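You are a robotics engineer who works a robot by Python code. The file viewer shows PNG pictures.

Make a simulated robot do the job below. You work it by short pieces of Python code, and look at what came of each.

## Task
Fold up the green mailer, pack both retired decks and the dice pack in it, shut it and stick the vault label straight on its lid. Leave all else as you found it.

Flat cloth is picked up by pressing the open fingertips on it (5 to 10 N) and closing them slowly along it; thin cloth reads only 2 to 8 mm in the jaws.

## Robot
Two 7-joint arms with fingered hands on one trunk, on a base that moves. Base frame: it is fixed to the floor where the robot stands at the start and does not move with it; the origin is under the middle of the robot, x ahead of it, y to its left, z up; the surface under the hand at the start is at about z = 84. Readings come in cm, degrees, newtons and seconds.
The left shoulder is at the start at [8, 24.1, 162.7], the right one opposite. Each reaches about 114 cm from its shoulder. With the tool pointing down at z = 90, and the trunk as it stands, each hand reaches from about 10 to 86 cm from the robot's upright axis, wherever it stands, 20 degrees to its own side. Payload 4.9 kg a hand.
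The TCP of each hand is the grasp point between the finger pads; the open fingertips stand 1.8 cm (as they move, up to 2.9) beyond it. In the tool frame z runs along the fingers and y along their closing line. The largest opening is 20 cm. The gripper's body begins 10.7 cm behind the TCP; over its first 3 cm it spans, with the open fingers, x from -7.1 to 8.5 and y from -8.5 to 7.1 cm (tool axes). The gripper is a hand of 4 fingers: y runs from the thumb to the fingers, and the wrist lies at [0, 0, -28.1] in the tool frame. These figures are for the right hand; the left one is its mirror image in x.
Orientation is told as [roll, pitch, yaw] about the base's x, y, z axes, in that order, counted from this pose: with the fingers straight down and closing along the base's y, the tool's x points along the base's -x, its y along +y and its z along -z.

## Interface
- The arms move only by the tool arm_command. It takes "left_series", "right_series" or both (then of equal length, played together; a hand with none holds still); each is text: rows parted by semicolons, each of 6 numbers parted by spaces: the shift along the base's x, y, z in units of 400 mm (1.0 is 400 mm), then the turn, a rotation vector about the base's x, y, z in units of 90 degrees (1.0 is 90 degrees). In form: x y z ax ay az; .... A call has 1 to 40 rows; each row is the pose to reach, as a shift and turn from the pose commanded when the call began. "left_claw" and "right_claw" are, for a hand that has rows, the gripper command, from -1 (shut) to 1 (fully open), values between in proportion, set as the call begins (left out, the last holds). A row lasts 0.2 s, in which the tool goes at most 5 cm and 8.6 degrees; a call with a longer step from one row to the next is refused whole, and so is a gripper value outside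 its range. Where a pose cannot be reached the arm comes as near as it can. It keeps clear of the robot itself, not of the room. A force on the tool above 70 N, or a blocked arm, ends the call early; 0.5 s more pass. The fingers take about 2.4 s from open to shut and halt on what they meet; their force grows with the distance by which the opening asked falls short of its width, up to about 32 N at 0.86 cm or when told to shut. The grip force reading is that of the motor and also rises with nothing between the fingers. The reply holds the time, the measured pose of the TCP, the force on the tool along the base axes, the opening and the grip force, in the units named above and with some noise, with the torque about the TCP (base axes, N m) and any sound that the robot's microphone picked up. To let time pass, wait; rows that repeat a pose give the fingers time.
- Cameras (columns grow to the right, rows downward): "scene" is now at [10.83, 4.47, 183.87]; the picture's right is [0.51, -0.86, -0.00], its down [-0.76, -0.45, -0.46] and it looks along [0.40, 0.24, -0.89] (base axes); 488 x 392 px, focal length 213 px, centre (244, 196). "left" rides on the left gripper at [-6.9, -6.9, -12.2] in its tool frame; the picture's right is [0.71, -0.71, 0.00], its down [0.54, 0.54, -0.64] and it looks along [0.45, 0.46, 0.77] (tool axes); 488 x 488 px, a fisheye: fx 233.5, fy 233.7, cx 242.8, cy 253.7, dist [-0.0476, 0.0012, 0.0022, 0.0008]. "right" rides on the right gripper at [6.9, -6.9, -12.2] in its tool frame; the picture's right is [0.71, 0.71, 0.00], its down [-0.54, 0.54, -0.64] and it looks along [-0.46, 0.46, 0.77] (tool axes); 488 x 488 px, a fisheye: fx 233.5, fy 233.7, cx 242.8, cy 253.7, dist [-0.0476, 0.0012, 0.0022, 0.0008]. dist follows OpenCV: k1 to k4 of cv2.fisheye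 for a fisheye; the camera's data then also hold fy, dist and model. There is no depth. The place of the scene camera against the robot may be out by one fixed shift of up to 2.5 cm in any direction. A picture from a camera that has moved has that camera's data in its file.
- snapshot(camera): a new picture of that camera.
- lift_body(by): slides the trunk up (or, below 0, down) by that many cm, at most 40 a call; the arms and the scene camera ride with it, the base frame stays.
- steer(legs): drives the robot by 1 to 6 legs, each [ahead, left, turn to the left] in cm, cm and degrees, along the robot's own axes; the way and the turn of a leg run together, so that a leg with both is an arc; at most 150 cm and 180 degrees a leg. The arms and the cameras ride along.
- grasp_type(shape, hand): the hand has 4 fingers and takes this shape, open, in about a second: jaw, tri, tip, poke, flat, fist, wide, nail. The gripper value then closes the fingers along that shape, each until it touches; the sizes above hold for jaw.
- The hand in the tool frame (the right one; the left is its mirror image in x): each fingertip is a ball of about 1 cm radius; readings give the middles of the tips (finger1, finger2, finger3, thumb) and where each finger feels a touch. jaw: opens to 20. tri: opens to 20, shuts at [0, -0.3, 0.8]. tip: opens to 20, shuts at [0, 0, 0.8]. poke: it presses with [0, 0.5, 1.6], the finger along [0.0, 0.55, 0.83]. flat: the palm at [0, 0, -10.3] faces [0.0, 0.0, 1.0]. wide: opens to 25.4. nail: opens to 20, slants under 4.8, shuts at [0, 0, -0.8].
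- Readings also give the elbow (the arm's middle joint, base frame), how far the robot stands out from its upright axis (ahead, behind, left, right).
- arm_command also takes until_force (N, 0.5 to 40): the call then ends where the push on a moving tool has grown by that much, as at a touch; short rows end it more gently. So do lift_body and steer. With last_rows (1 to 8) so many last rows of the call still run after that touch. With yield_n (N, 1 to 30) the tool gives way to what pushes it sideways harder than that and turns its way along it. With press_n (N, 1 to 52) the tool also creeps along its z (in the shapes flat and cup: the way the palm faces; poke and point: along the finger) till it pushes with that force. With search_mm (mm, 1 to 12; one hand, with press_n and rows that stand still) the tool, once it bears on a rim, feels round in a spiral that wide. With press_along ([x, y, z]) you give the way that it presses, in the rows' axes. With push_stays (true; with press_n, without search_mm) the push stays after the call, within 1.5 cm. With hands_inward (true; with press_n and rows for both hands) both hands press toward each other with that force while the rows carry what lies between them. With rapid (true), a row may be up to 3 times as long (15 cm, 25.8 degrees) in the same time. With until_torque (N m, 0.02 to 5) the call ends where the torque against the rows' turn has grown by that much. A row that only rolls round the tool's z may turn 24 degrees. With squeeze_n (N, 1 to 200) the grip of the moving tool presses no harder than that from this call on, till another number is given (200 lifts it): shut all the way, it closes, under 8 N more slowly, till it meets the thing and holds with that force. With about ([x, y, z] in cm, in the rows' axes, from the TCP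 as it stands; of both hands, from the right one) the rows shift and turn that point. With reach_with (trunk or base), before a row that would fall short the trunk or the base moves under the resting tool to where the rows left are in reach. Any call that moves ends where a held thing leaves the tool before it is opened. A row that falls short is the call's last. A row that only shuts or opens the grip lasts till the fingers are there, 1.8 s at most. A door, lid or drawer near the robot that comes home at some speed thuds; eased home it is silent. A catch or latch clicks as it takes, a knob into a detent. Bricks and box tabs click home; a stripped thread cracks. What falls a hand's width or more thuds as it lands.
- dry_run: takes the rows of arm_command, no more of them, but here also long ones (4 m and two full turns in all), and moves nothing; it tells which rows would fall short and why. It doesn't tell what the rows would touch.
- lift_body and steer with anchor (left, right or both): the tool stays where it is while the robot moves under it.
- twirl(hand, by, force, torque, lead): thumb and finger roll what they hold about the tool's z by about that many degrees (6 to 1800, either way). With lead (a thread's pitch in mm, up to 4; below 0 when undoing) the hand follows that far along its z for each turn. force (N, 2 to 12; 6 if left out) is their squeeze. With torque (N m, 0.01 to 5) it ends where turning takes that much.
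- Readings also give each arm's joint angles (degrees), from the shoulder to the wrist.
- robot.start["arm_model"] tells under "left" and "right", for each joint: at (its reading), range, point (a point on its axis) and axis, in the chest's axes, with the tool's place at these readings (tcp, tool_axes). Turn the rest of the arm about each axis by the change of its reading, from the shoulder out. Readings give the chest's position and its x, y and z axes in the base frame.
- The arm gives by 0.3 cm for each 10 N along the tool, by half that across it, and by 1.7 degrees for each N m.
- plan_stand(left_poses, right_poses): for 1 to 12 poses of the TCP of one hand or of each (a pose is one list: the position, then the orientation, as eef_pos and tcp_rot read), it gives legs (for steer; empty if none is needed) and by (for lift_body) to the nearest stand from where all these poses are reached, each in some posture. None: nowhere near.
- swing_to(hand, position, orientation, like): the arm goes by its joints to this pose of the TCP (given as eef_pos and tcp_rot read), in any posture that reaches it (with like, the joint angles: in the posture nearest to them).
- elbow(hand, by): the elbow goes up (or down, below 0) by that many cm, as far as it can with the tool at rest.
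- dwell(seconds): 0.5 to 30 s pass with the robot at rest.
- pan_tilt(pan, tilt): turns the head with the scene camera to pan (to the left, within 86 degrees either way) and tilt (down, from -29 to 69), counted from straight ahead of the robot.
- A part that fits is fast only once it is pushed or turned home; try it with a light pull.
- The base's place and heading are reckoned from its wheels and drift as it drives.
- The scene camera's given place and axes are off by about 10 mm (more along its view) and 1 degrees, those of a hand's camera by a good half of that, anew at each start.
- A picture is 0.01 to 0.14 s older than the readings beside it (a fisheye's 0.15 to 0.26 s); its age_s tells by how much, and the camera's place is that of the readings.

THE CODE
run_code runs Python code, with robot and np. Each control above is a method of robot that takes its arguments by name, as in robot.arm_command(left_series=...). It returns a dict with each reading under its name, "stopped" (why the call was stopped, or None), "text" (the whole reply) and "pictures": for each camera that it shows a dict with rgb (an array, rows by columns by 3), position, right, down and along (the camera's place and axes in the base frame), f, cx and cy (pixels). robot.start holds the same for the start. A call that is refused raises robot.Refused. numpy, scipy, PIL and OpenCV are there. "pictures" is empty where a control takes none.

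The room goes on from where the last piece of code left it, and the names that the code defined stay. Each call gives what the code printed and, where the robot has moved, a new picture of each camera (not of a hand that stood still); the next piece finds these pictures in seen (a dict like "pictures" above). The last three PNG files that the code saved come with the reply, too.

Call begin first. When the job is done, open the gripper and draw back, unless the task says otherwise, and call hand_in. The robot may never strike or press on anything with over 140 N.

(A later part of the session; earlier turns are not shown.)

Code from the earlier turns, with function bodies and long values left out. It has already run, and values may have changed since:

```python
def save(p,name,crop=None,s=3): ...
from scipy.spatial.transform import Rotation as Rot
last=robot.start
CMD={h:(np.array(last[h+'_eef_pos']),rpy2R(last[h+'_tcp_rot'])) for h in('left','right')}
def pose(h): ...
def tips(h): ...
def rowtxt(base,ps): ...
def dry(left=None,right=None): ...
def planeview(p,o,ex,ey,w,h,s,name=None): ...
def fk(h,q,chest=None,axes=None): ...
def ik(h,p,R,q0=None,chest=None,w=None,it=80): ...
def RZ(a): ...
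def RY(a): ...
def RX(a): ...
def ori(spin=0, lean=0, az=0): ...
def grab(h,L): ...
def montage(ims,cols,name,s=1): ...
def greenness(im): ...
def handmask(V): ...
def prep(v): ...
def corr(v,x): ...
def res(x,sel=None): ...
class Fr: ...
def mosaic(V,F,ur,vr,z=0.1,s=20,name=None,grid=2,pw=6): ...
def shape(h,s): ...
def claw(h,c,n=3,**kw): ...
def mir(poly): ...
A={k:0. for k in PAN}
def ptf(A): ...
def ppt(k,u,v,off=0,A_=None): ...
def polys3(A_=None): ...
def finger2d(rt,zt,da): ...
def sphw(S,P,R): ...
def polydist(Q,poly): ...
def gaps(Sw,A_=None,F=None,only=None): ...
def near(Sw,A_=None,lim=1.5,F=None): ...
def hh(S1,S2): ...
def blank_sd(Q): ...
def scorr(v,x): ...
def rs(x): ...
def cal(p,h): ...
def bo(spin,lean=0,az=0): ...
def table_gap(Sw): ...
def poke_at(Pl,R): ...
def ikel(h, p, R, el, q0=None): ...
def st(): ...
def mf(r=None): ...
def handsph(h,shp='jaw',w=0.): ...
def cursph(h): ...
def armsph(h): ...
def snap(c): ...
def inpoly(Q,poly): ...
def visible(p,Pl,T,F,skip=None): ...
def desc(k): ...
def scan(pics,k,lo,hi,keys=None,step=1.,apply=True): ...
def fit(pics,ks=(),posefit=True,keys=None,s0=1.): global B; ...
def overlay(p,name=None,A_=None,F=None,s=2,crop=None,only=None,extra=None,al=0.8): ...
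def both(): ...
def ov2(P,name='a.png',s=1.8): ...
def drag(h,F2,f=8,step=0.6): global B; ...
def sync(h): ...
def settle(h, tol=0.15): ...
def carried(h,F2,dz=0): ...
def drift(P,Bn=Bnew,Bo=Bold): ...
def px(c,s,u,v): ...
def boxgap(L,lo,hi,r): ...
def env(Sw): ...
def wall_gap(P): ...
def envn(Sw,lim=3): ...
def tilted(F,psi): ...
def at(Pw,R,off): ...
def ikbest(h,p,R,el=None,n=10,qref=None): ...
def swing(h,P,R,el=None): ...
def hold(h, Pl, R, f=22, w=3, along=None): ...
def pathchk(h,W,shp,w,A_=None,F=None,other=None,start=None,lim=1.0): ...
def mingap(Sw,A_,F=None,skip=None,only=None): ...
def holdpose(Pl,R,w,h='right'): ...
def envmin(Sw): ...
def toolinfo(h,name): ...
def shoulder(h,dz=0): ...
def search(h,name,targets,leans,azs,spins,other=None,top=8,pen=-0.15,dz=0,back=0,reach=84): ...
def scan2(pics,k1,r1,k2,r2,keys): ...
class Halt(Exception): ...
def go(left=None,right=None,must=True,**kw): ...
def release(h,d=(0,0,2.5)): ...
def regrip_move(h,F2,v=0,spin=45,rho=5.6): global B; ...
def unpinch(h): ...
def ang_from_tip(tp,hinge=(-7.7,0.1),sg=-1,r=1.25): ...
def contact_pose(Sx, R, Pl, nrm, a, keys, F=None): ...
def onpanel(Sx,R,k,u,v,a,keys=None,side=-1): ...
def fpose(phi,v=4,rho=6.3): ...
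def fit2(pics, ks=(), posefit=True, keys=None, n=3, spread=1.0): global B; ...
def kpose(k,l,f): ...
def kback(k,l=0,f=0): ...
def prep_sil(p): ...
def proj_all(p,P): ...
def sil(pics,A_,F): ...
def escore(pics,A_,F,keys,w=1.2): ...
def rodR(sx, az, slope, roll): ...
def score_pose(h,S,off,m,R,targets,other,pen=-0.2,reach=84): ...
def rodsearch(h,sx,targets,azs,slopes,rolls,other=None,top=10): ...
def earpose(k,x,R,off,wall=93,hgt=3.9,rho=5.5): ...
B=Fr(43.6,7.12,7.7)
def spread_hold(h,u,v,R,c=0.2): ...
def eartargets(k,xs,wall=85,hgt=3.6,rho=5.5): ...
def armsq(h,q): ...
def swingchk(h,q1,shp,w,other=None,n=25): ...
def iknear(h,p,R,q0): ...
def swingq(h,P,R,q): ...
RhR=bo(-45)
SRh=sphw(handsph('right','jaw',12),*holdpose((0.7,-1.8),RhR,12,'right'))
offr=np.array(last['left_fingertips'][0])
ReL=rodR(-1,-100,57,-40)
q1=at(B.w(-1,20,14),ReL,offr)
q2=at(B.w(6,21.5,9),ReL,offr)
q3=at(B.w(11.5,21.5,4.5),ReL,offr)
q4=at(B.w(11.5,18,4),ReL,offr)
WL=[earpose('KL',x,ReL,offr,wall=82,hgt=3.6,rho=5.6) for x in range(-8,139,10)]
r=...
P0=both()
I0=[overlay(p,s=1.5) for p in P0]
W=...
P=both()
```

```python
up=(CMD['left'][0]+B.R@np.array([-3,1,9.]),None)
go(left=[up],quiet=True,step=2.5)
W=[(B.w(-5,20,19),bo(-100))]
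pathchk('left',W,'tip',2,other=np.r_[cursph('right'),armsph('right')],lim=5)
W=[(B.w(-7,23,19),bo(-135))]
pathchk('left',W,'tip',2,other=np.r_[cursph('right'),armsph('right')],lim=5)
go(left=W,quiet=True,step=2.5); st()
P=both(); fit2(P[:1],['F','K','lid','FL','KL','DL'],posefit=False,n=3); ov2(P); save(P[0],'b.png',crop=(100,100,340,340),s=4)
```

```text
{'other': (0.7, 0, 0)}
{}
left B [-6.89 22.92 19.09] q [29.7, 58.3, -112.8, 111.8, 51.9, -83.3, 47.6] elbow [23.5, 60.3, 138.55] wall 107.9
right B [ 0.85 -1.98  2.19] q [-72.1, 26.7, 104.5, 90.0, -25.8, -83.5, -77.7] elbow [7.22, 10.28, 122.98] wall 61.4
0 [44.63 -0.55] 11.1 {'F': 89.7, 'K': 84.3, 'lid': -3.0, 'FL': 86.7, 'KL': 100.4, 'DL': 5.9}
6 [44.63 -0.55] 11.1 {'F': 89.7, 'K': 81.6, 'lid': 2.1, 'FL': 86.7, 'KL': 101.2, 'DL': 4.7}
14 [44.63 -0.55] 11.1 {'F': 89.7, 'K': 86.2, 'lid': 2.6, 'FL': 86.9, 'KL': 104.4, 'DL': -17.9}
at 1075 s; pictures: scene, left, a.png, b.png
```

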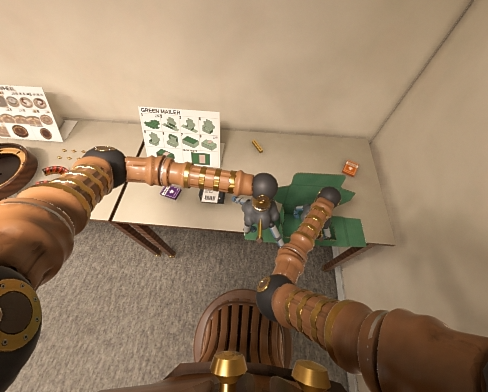

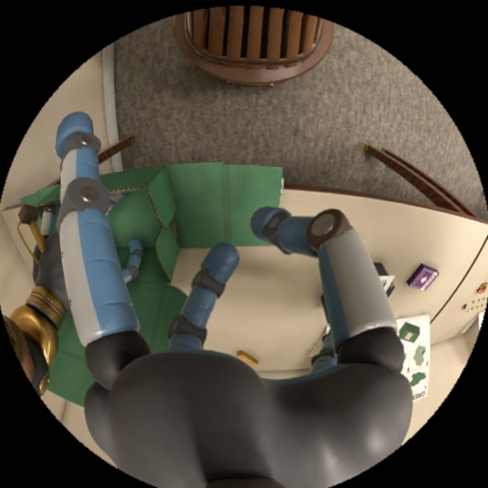

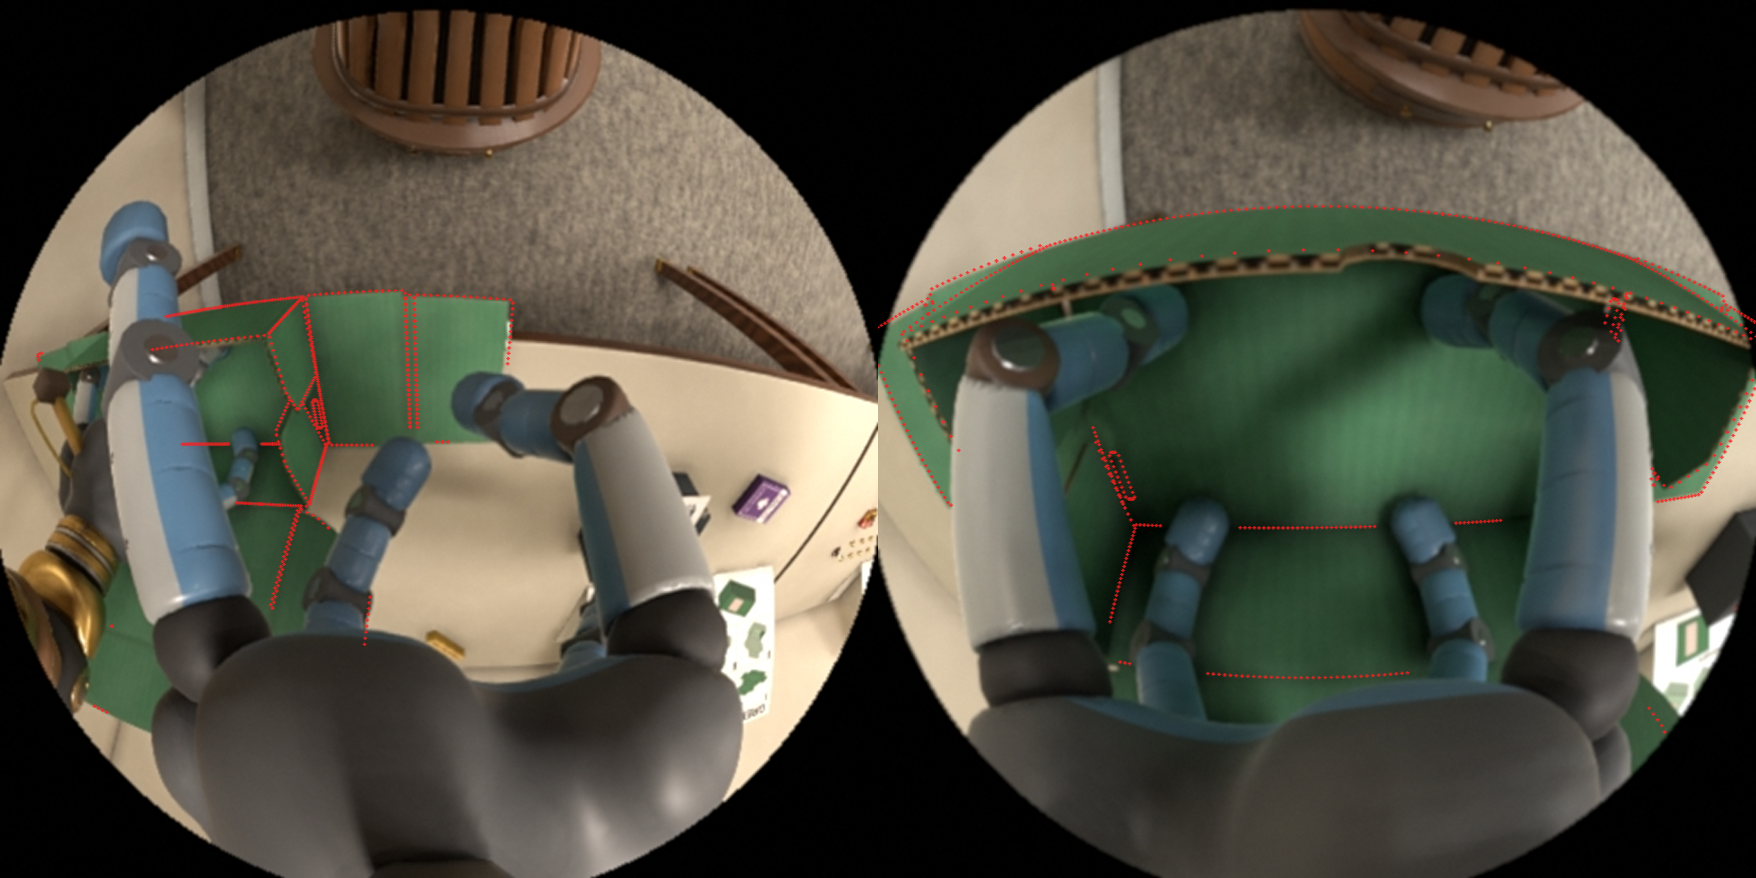

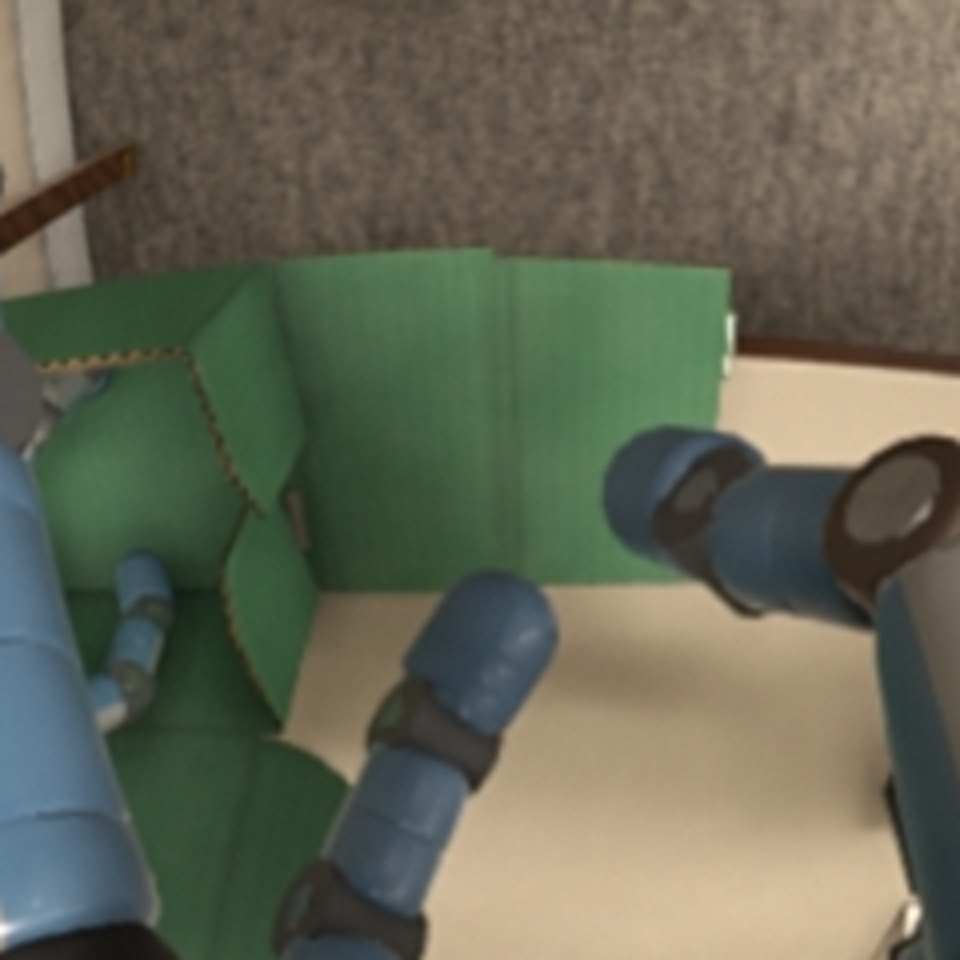

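```python
A.update(K=85,lid=-2,DL=4,KL=102,FL=87,F=90)
# ease the front wall out a little with the knuckles, then hold on the right half
release('right',(0,0,1.0))
go(right=(B.w(-0.6,-2,3.2),RhR),step=0.5,hold=2,quiet=True)
claw('right',-0.4,n=8)
go(right=(B.w(0,-5.3,3.2),RhR),step=1,quiet=True)
hold('right',(0,-5.3),RhR,24,w=6)
SRh=np.r_[cursph('right'),armsph('right')]
def wingpt(side,o,s,i,u,rho,panel='O',off=-1.3):
    a=dict(A,**{'O'+side:o,'S'+side:s,'I'+side:i}); sv=1 if side=='L' else -1
    v0={'O':11.85,'I':20.8}[panel]
    return ppt(panel+side,u,sv*(v0+rho),off,a),a
T=[]
for o,u in ((0,-6.3),(20,-6),(45,-5),(70,-4.5),(90,-4.5)):
    p,a=wingpt('L',o,0,0,u,6.5); T.append((p,a,['OL']))
for s in (10,25,45):
    p,a=wingpt('L',90,s,s,-4,5.3,'I'); T.append((p,a,['IL']))
for o in rodsearch('left',-1,T,range(-40,21,10),range(-5,26,5),range(-60,61,20),other=SRh,top=12): print(o)
P=both(); fit2(P[:1],['F','K','lid'],posefit=False,n=2); ov2(P)
```

```text
hold [-1.05, -0.42, 20.21] [[-2.6, -2.4, 1.4], [2.9, -2.4, 1.4], [3.0, -8.0, 1.4], [-2.7, -8.0, 1.4]]
(2.8, -40, -5, -60, 'envf', 81, 74)
(2.8, -40, -5, -40, 'envf', 79, 62)
(2.8, -40, 0, -60, 'envf', 79, 70)
(2.8, -40, 0, -40, 'envf', 77, 58)
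(2.8, -40, 5, -60, 'envf', 77, 66)
(2.8, -40, 5, -40, 'envf', 74, 54)
(2.8, -40, 5, -20, 'envf', 73, 45)
(2.8, -40, 10, -40, 'envf', 72, 50)
(2.8, -40, 10, -20, 'envf', 71, 40)
(2.8, -30, -5, -60, 'envf', 81, 74)
(2.8, -30, -5, -40, 'envf', 79, 62)
(2.8, -30, 0, -60, 'envf', 78, 70)
64 [44.63 -0.55] 11.1 {'F': 85.1, 'K': 85.4, 'lid': -2.0}
65 [44.63 -0.55] 11.1 {'F': 85.1, 'K': 84.7, 'lid': -0.9}
at 1087 s; pictures: scene, right, a.png
```

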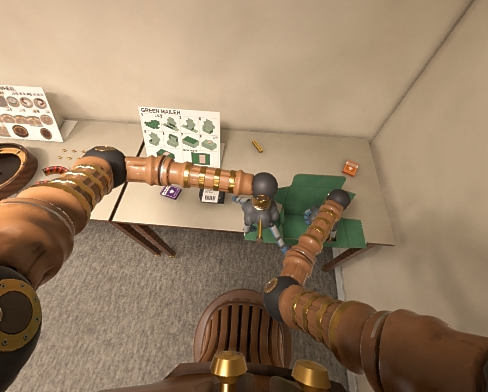

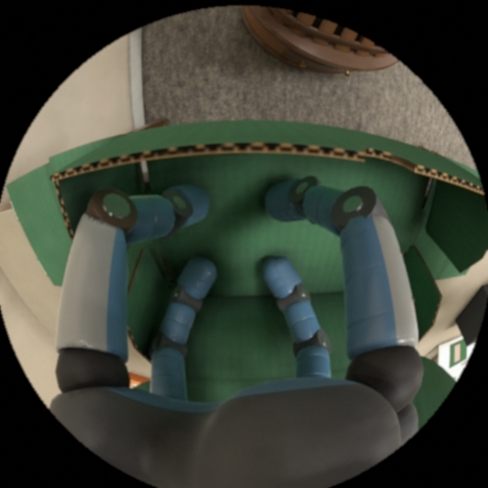

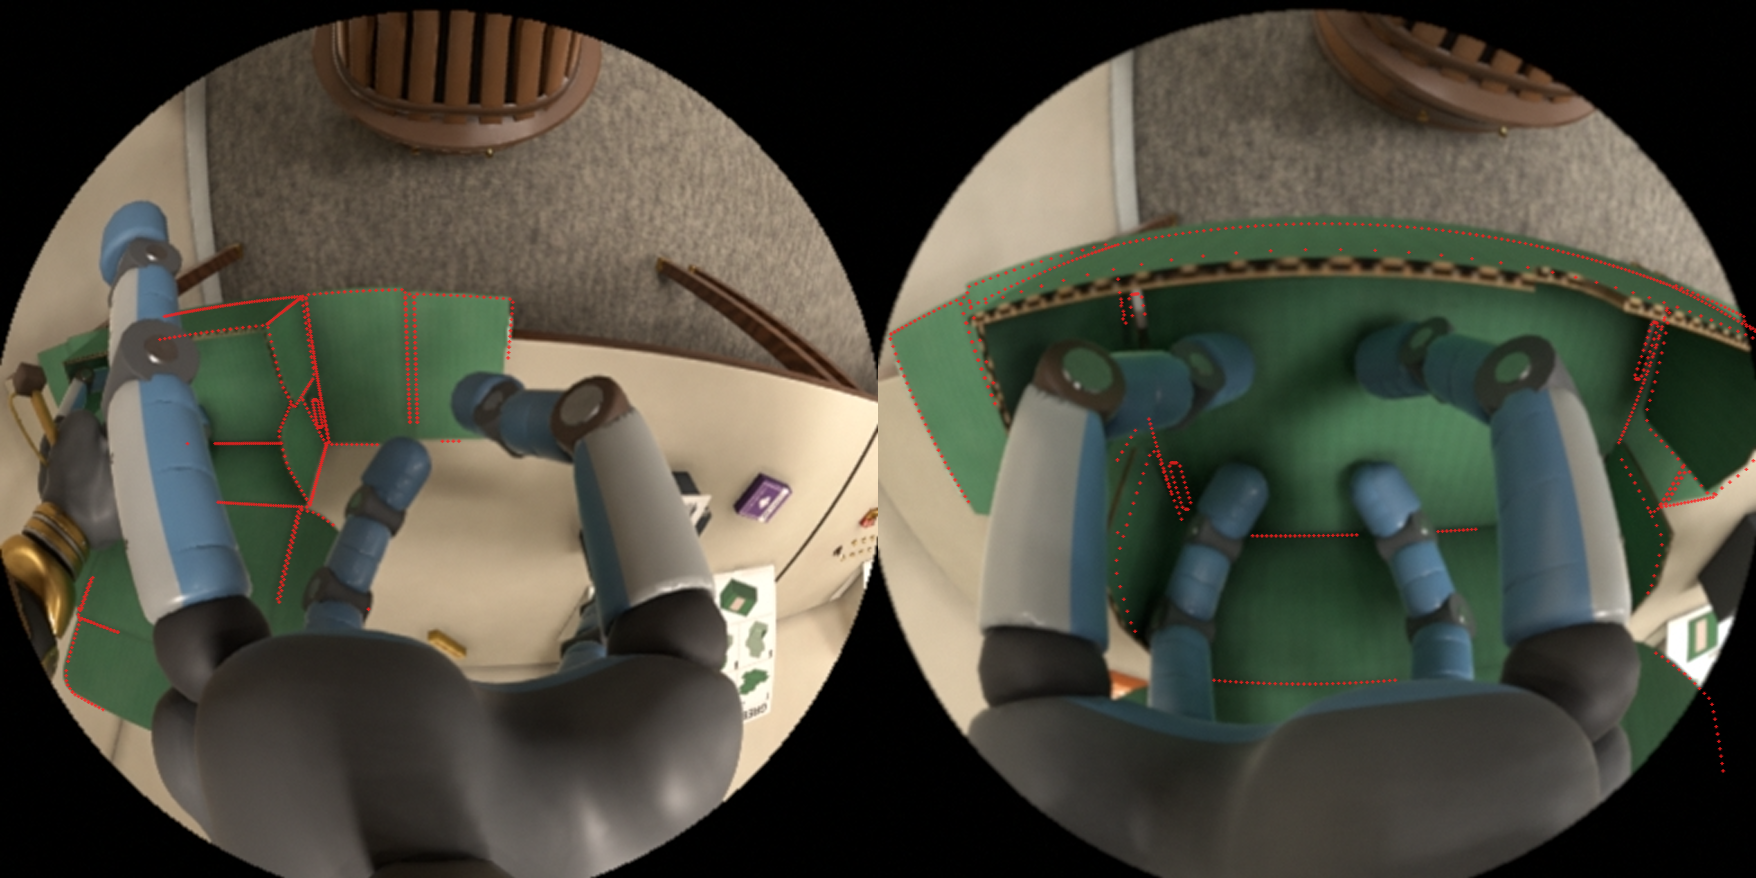

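```python
offp=np.array(last['left_fingertips'][2]); print(offp)
def wingpath(side,R,off,rho=6.5):
    W=[]
    for o,u in ((0,-6.3),(8,-6.3),(16,-6.2),(25,-5.8),(35,-5.3),(45,-5),(55,-4.5),(65,-4.5),(75,-4.5),(85,-4.5),(91,-4.5)):
        p,a=wingpt(side,o,0,0,u,rho); W.append((at(B.w(p),R,off),a))
    return W
for sx,off,ro in ((-1,offr,-20),(1,offp,-20),(1,offp,0),(1,offp,20)):
    R=rodR(sx,-20,8,ro)
    pre=[at(B.w(-12,22,12),R,off),at(B.w(-12,18.4,-2.2),R,off),at(B.w(-6.3,18.4,-2.2),R,off)]
    W=wingpath('L',R,off)
    print(sx,ro,round(np.degrees(Rot.from_matrix(CMD['left'][1]@R.T).magnitude())),B.l(pre[1][0]))
    pathchk('left',pre,'tip',2,other=SRh,lim=2)
    print(robot.dry_run(left_series=rowtxt(CMD['left'],pre+[w for w,_ in W]))['text'].split('\n')[0])
    for w in (pre[0],pre[1],W[-1][0]):
        q,e,pts=iknear('left',*w,last['left_joint angles']); print('   ',q.round(),e,pts[3].round())
```

```text
[14.46  0.06 -1.06]
-1 -20 129 [-23.05  18.32 -11.41]
{'OL': (0.64, 22.4, 2), 'SL': (0.98, 22.4, 2), 'IL': (1.42, 22.4, 2), 'table': (1.3, 22.9, 2)}
left hand would fall short: row 1 (row 1: the arm would meet the robot's body; short by 2.0 cm and 12.0 degrees; another posture of the arm reaches the last pose; with reach_with the robot looks for a place from which the rows are in reach)
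    [  62.   34. -146.  106.   -4.  -54.  171.] 14.13 [  1.  60. 125.]
    [  67.   19. -146.   74.  -15.  -31.  171.] 12.17 [ -3.  50. 120.]
    [  70.   21. -146.   89.  -18.  -41.  171.] 4.49 [ -3.  52. 120.]
1 -20 69 [-23.13  18.39 -11.49]
{'OL': (0.72, 2.5, 2), 'SL': (1.02, 2.5, 2), 'IL': (1.43, 2.5, 2), 'table': (1.4, 2.9, 2)}
every row is in reach
    [  20.   44. -146.  105.  -13.  -74.   40.] 9.54 [ 18.  52. 129.]
    [  17.   30. -146.   72.  -30.  -56.   53.] 4.11 [ 10.  46. 123.]
    [   7.   47. -146.   89.  -18.  -62.   57.] 0.02 [ 22.  46. 130.]
1 0 75 [-21.89  22.06 -12.15]
{'OL': (0.69, 2.5, 2), 'SL': (1.02, 2.5, 2), 'IL': (1.43, 2.5, 2), 'table': (1.4, 2.9, 2), 'other': (1.8, 0, 0)}
every row is in reach
    [  16.   44. -146.  103.   -7.  -86.   28.] 7.0 [ 19.  50. 129.]
    [  14.   30. -146.   74.  -19.  -68.   36.] 1.79 [ 11.  45. 123.]
    [  -2.   50. -145.   88.   -2.  -73.   44.] 0.01 [ 24.  41. 132.]
1 20 85 [-20.47  25.66 -11.45]
{'OL': (0.68, 2.5, 2), 'SL': (1.02, 2.5, 2), 'IL': (1.45, 2.5, 2), 'table': (1.4, 2.9, 2), 'other': (-0.0, 0, 0)}
left hand would fall short: row 1, 2, 3, 4, 5, 6, 7, 8, 9, 10, 11, 12, 13, 14 (row 1: the arm would meet the other arm; short by 10.1 cm and 39.0 degrees; another posture of the arm reaches the last pose; with reach_with the robot looks for a place from which the rows are in reach)
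    [  13.   43. -146.  101.   -2.  -98.   17.] 4.7 [ 19.  48. 128.]
    [  -3.   35. -146.   73.   -2.  -81.   30.] 0.02 [ 15.  40. 125.]
    [ -11.   51. -144.   85.   12.  -83.   32.] 0.01 [ 25.  36. 133.]
at 1087 s; pictures: scene
```

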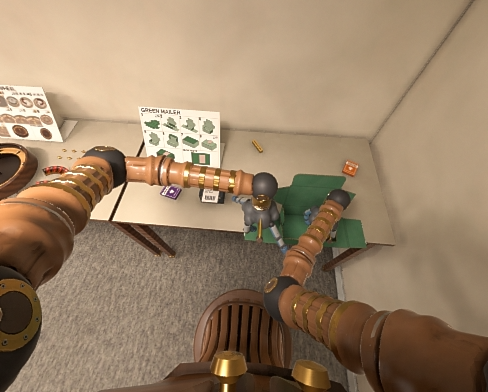

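```python
Rw=rodR(1,-30,8,-25)
pre=[at(B.w(-12,24,12),Rw,offp),at(B.w(-11,20,-2.2),Rw,offp),at(B.w(-6.3,18.2,-2.2),Rw,offp)]
WW=wingpath('L',Rw,offp,rho=6.3)
pathchk('left',pre,'tip',2,other=SRh,lim=4)
for w,a in WW:
    S=sphw(handsph('left','tip',2),*w); print(a['OL'],near(S,a,0.8),envn(S,2),round(hh(S,SRh),1))
print(robot.dry_run(left_series=rowtxt(CMD['left'],pre+[w for w,_ in WW]))['text'].split('\n')[0])
go(left=pre[:2],step=3,ang=6,quiet=True); settle('left'); st()
P=both(); ov2(P)
```

```text
{'OL': (0.73, 2.5, 2), 'SL': (1.01, 2.5, 2), 'IL': (1.34, 1.7, 2), 'table': (1.3, 2.9, 2)}
0 {'OL': (-0.27, 2.5, [-7.5, 18.9, -0.9]), 'SL': (0.25, 2.5, [-7.5, 18.9, -0.9]), 'IL': (0.77, 2.2, [-8.0, 19.3, -0.9])} {'table': (1.3, 2.9)} 17.3
8 {'OL': (-0.16, 2.5, [-7.5, 19.0, -1.0]), 'SL': (0.31, 2.5, [-7.5, 19.0, -1.0])} {'table': (1.3, 2.9)} 17.1
16 {'OL': (-0.09, 2.9, [-6.2, 18.3, -1.1]), 'SL': (0.38, 2.5, [-7.4, 19.0, -1.2])} {'table': (1.3, 2.9)} 16.8
25 {'OL': (-0.06, 2.9, [-5.8, 18.3, -1.1]), 'SL': (0.48, 2.5, [-7.0, 19.0, -1.3])} {'table': (1.5, 2.9)} 16.3
35 {'OL': (-0.02, 2.9, [-5.3, 18.4, -1.2]), 'SL': (0.61, 2.5, [-6.5, 19.0, -1.4])} {} 15.7
45 {'OL': (0.01, 2.9, [-5.0, 18.4, -1.2]), 'SL': (0.75, 2.5, [-6.2, 18.9, -1.6])} {} 15.0
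55 {'OL': (0.05, 2.9, [-4.5, 18.3, -1.2])} {} 14.2
65 {'OL': (0.08, 2.9, [-4.5, 18.3, -1.3])} {} 13.3
75 {'OL': (0.11, 2.9, [-4.5, 18.3, -1.3])} {} 12.3
85 {'FL': (0.75, 2.9, [-13.7, 15.4, -1.9]), 'OL': (0.14, 2.9, [-4.5, 18.3, -1.3])} {} 11.2
91 {'FL': (0.1, 2.9, [-13.9, 15.4, -1.3]), 'OL': (0.15, 2.9, [-4.5, 18.3, -1.4])} {} 10.5
every row is in reach
left B [-22.3   21.09 -11.27] q [-40.5, -24.5, -3.8, 77.7, 30.4, -10.6, -90.8] elbow [-20.6, 47.27, 121.21] wall 102.7
right B [ 0.01 -5.28  2.3 ] q [-69.7, 24.2, 103.5, 90.0, -23.4, -84.4, -79.0] elbow [7.54, 8.73, 122.0] wall 59.9
at 1097 s; pictures: scene, left, a.png
```

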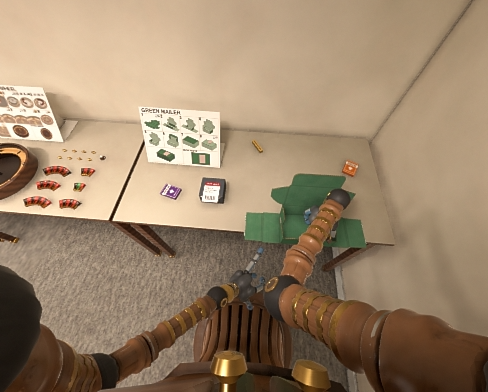

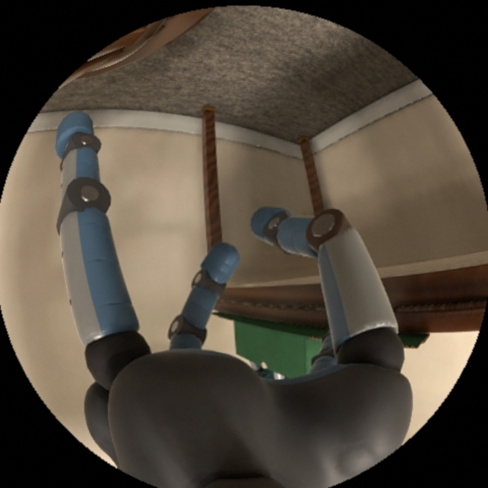

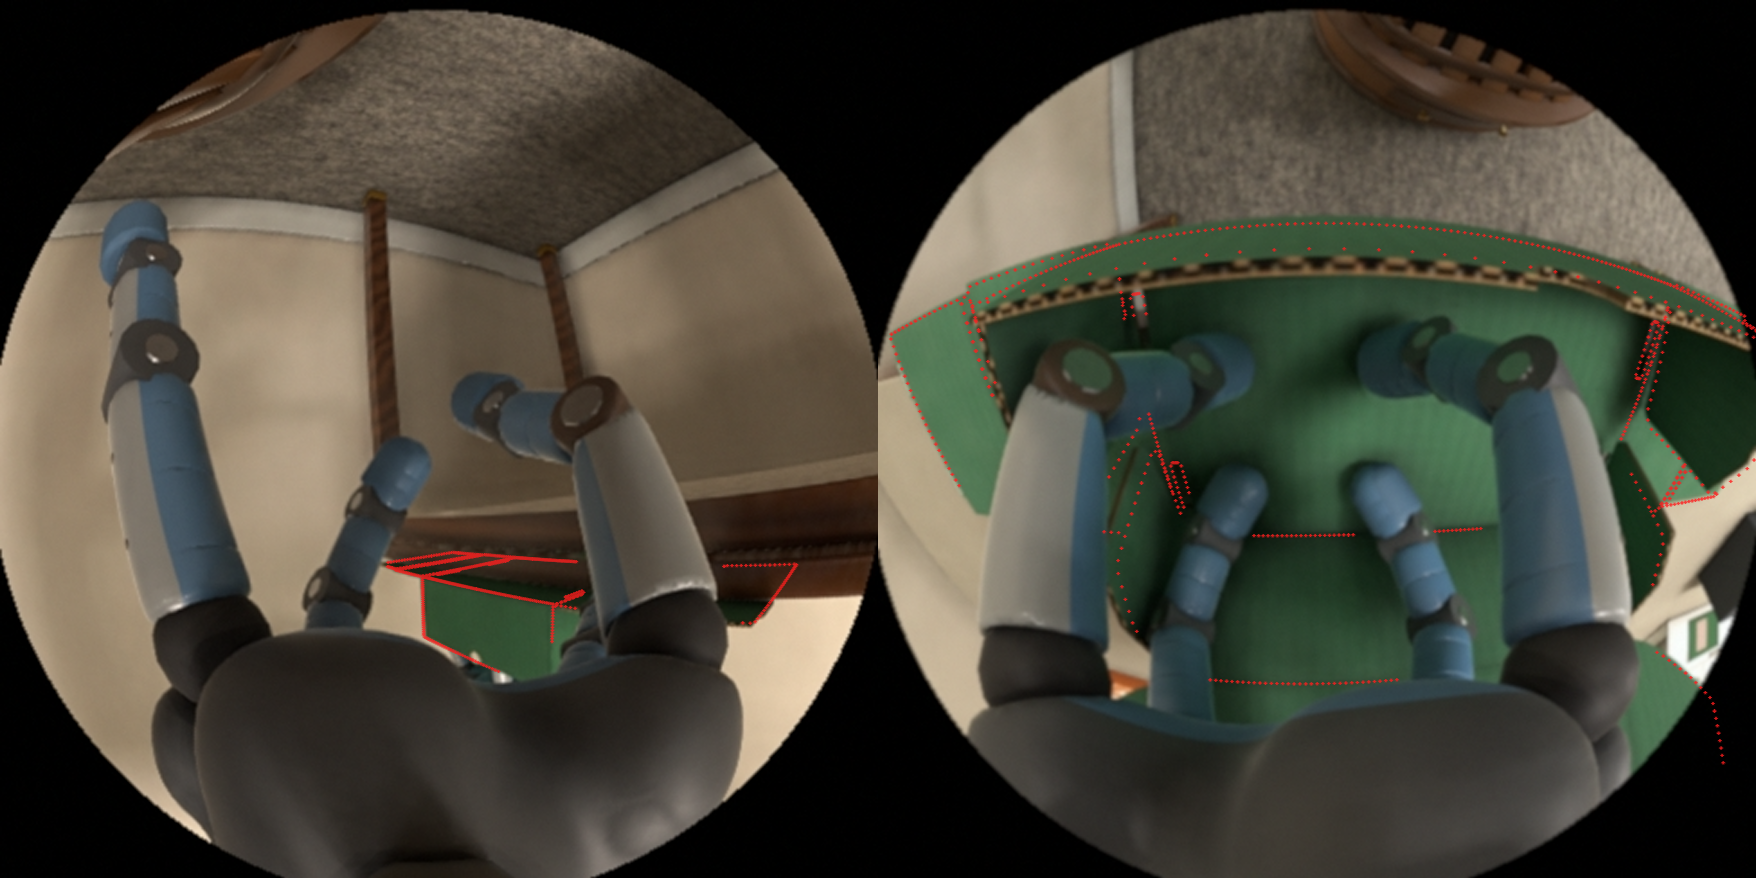

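```python
print(last['left_fingertips'],B.l(tips('left')[2]))
r=go(left=pre[2],step=1,until_force=3,quiet=True); print(last['left_ft_force'],B.l(tips('left')[2]))
if not r['stopped']:
    r=go(left=[w for w,_ in WW[:6]],step=0.6,until_force=7,hold=2,quiet=True); print(mf(),B.l(tips('left')[2]),last['left_fingertips'][2])
A['OL']=42
P=both(); S_=snap('scene'); ov2(P); save(S_,'b.png',crop=(220,160,380,280),s=6)
```

```text
[[-14.34, -0.04, -1.07], [0.05, 1.99, 0.85], [14.46, 0.06, -1.06], [-0.08, -1.97, 0.77]] [-10.92  19.92  -2.36]
[0.0, 0.1, -0.4] [-6.3  18.03 -2.28]
{'left': [0.17, 1.16, -1.4], 'right': [0.29, -1.02, 22.89]} [-4.86 17.58  3.65] [14.58, -0.13, -1.32]
at 1103 s; pictures: scene, left, a.png, b.png
```

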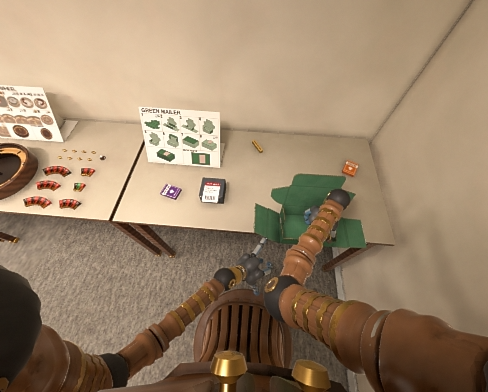

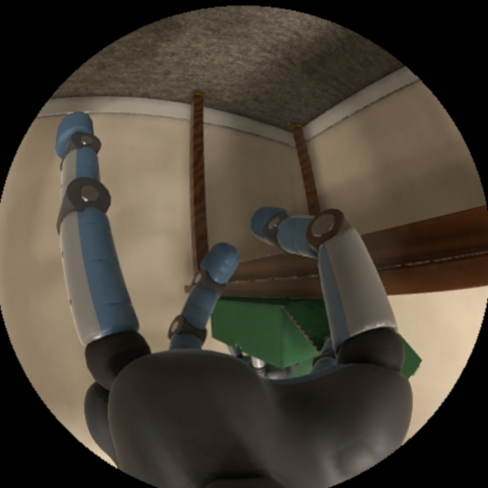

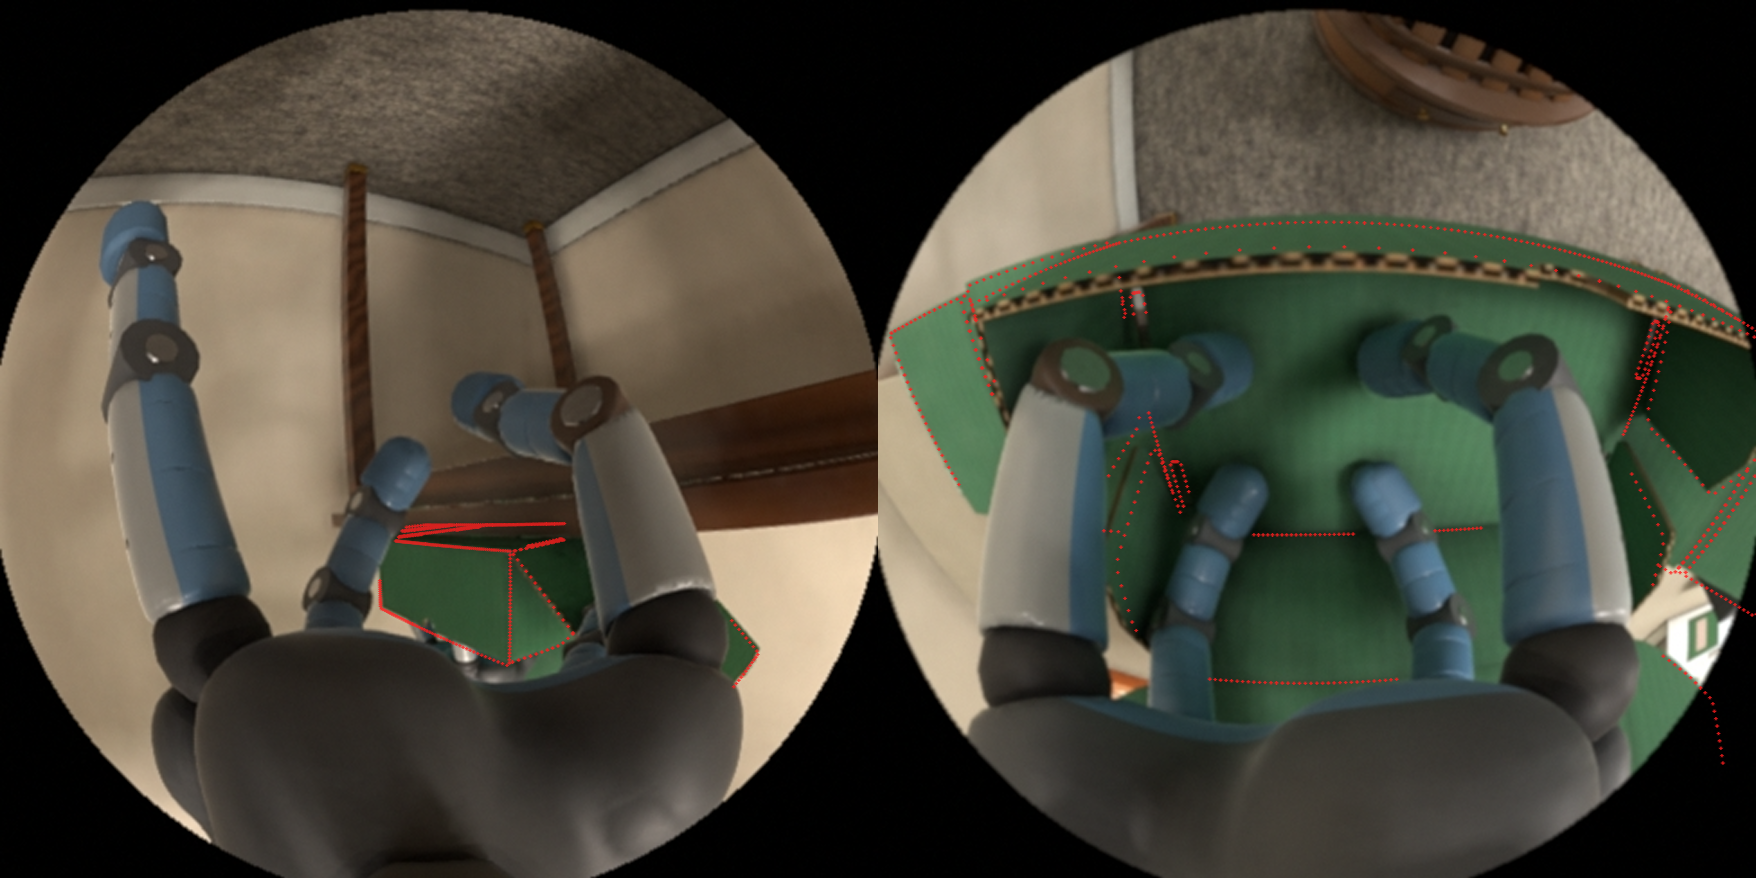

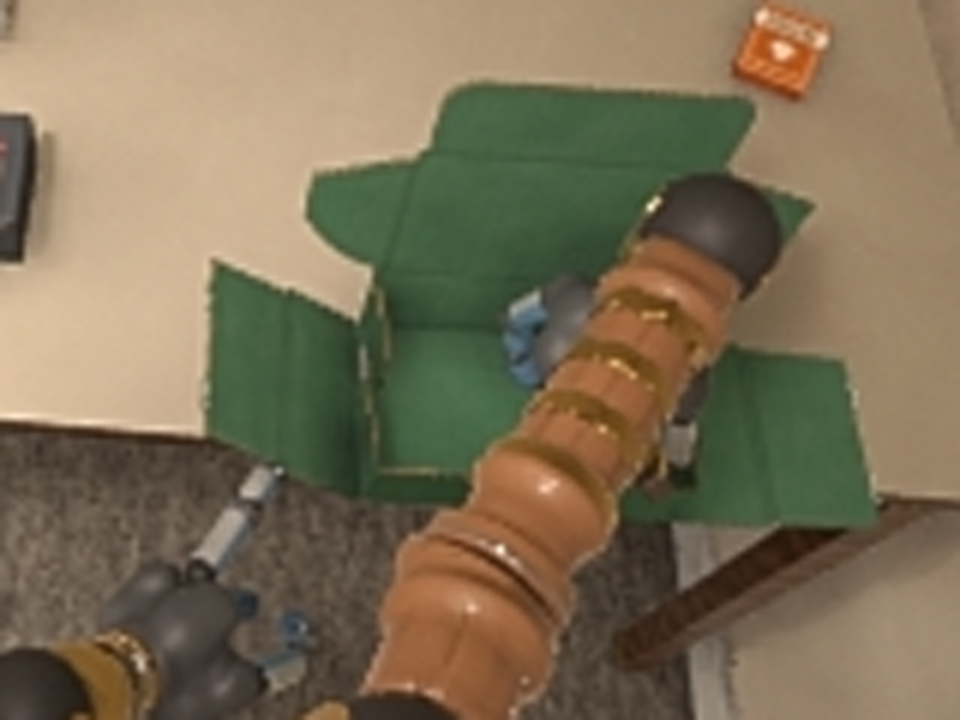

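```python
r=go(left=[w for w,_ in WW[6:]],step=0.6,until_force=6,hold=2,quiet=True); print(mf(),B.l(tips('left')[2]),last['left_fingertips'][2])
A['OL']=89
P=both(); S_=snap('scene'); ov2(P); save(S_,'b.png',crop=(220,160,380,280),s=6)
WI=[]
for s,rho,u in ((0,0.5,-4.3),(4,3,-4),(10,5.3,-3.5),(17,5.5,-3),(24,5.5,-3),(31,5.5,-3),(38,5.5,-3),(44,5.5,-3),(49,5.5,-3)):
    p,a=wingpt('L',90,s,s,u,rho,'I'); WI.append((at(B.w(p),Rw,offp),a))
    S=sphw(handsph('left','tip',2),*WI[-1][0]); print(s,p.round(1),near(S,a,1.2),round(hh(S,SRh),1),near(cursph('right'),a,2.5).get('IL'))
print(robot.dry_run(left_series=rowtxt(CMD['left'],[w for w,_ in WI]))['text'].split('\n')[0])
```

```text
{'left': [-0.44, 1.49, -0.37], 'right': [-0.1, -0.15, 26.7]} [-4.16 13.59  7.49] [15.38, 0.03, -2.01]
0 [-4.3 13.2  9.6] {'FL': (0.94, 2.9, [-17.0, 15.9, -1.4]), 'OL': (0.67, 2.9, [-4.3, 21.4, -1.4]), 'SL': (0.28, 2.9, [-4.3, 21.4, -1.4]), 'IL': (0.15, 2.9, [-4.3, 21.4, -1.4])} 10.9 None
4 [-4.  12.7 12.2] {'IL': (0.17, 2.9, [-4.0, 23.9, -1.4])} 10.6 None
10 [-3.5 11.1 14.5] {'IL': (0.19, 2.9, [-3.5, 26.2, -1.4])} 8.4 None
17 [-3.   9.6 14.3] {'IL': (0.2, 2.9, [-3.0, 26.3, -1.4])} 7.8 None
24 [-3.   8.3 13.6] {'IL': (0.2, 2.9, [-3.0, 26.3, -1.4])} 6.9 None
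31 [-3.   7.2 12.7] {'IL': (0.19, 2.9, [-3.0, 26.2, -1.4])} 6.0 None
38 [-3.   6.4 11.5] {'IL': (0.17, 2.9, [-3.0, 26.2, -1.4])} 4.9 None
44 [-3.   5.9 10.3] {'IL': (0.14, 2.9, [-3.0, 26.2, -1.3])} 4.3 (2.33, 0.6, [-4.8, 32.3, 0.5])
49 [-3.   5.7  9.3] {'IL': (0.11, 2.9, [-3.0, 26.1, -1.3])} 3.9 (2.02, 0.9, [-5.3, 31.9, 0.5])
every row is in reach
at 1106 s; pictures: scene, left, a.png, b.png
```

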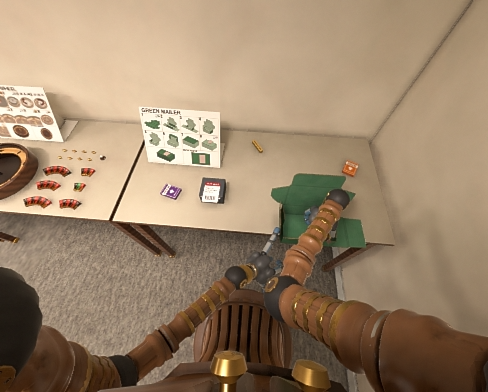

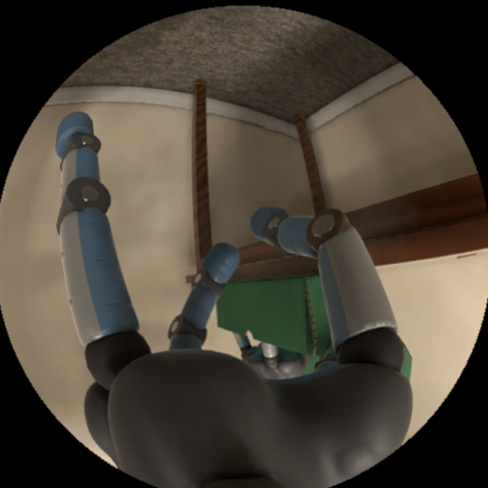

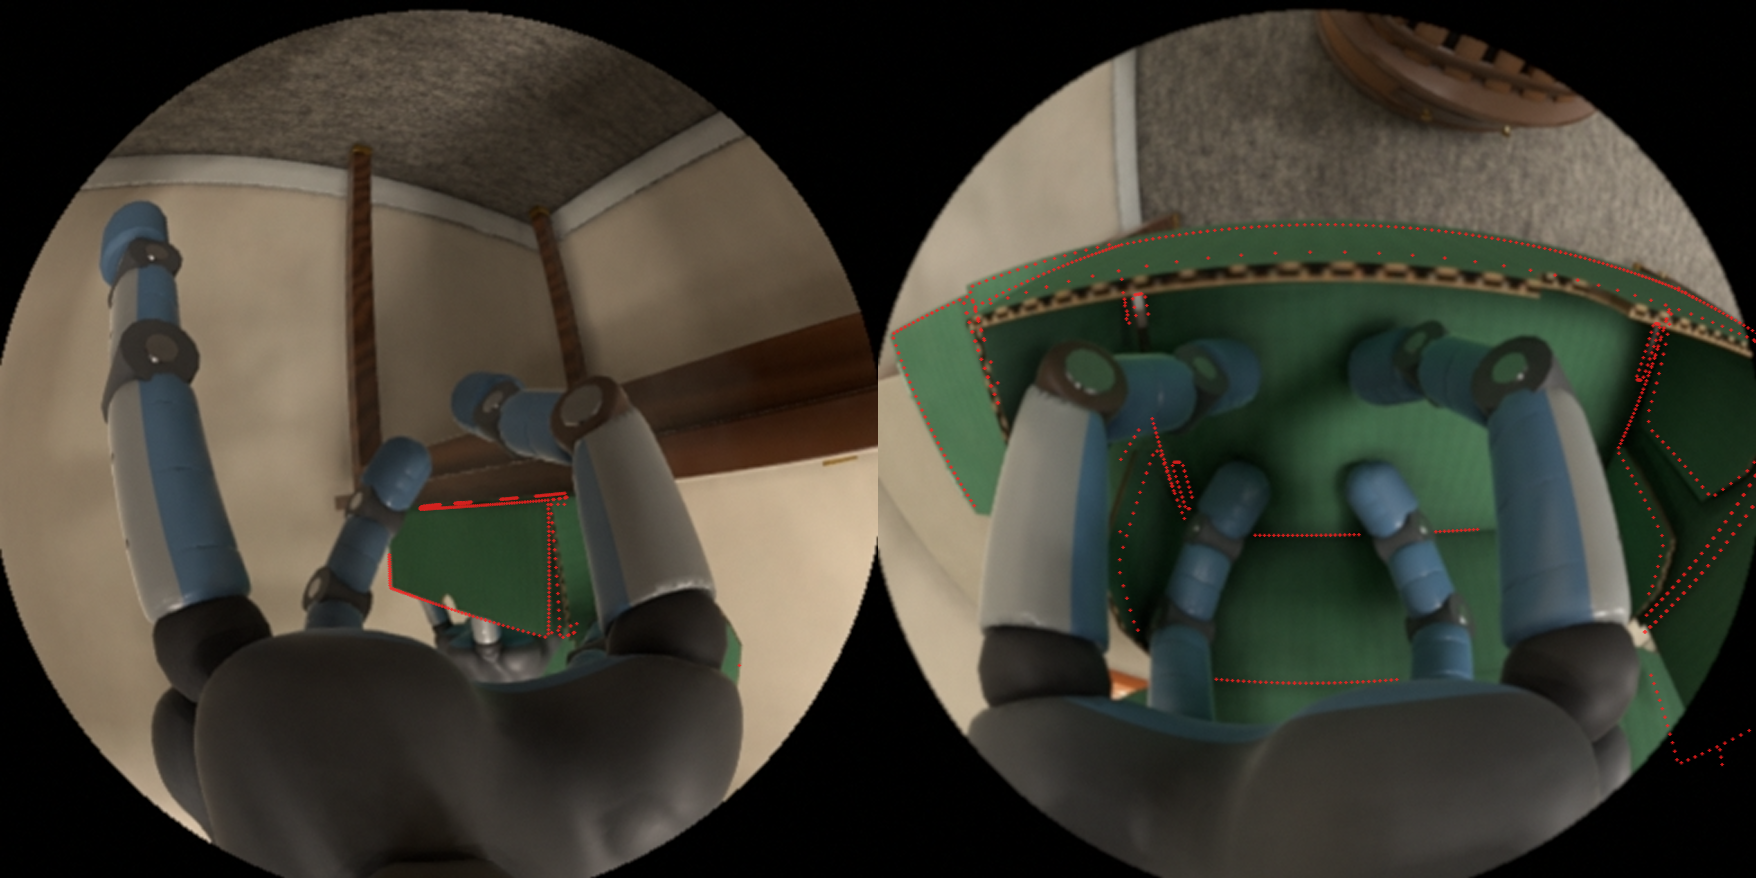

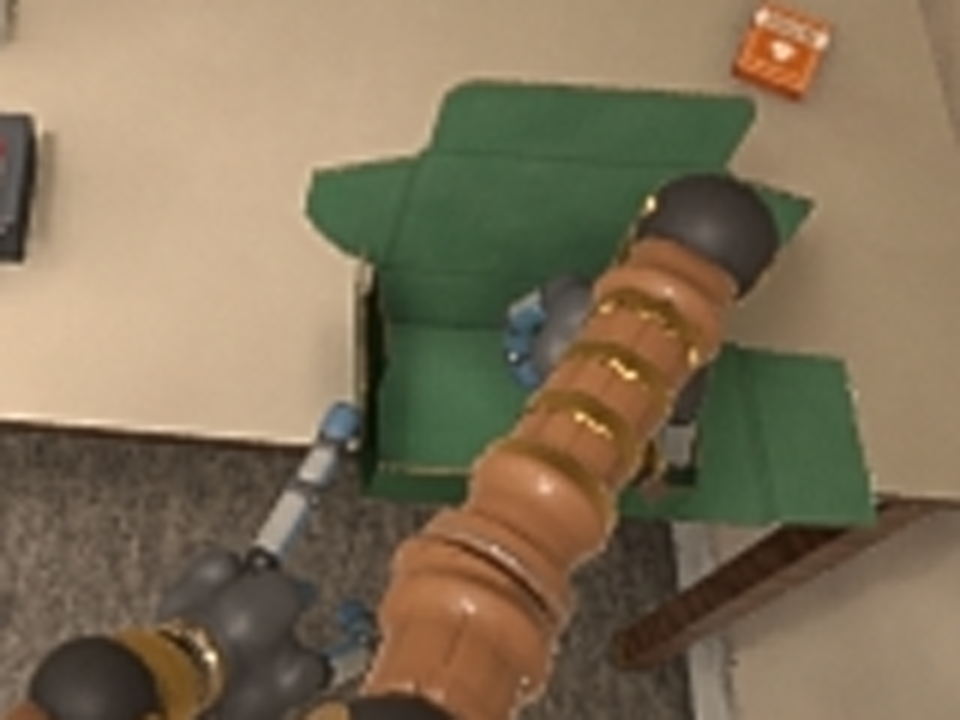

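```python
go(right=(None,None),hold=6,press_n=18,press_along=[0,0,-1],push_stays=True,quiet=True); print(mf(),last['right_gripper_width'])
r=go(left=[w for w,_ in WI[:5]],step=0.7,until_force=6,hold=2,quiet=True); print(mf(),B.l(tips('left')[2]),last['left_fingertips'][2])
if not r['stopped']:
    r=go(left=[w for w,_ in WI[5:]],step=0.6,until_force=6,hold=2,quiet=True); print(mf(),B.l(tips('left')[2]),last['left_fingertips'][2])
A.update(OL=90,SL=45,IL=45)
P=both(); S_=snap('scene'); ov2(P); save(S_,'b.png',crop=(220,160,380,280),s=6)
```

```text
{'left': [0.14, 1.1, 0.43], 'right': [1.1, 0.22, 20.08]} 6.12
{'left': [-0.52, 1.54, 0.66], 'right': [1.41, 1.41, 17.86]} [-2.76  8.88 14.72] [15.26, -0.01, -2.03]
{'left': [-0.72, -1.19, 2.1], 'right': [1.73, 2.01, 18.73]} [-2.85  6.01 10.34] [15.24, -0.01, -1.95]
at 1117 s; pictures: scene, left, a.png, b.png
```

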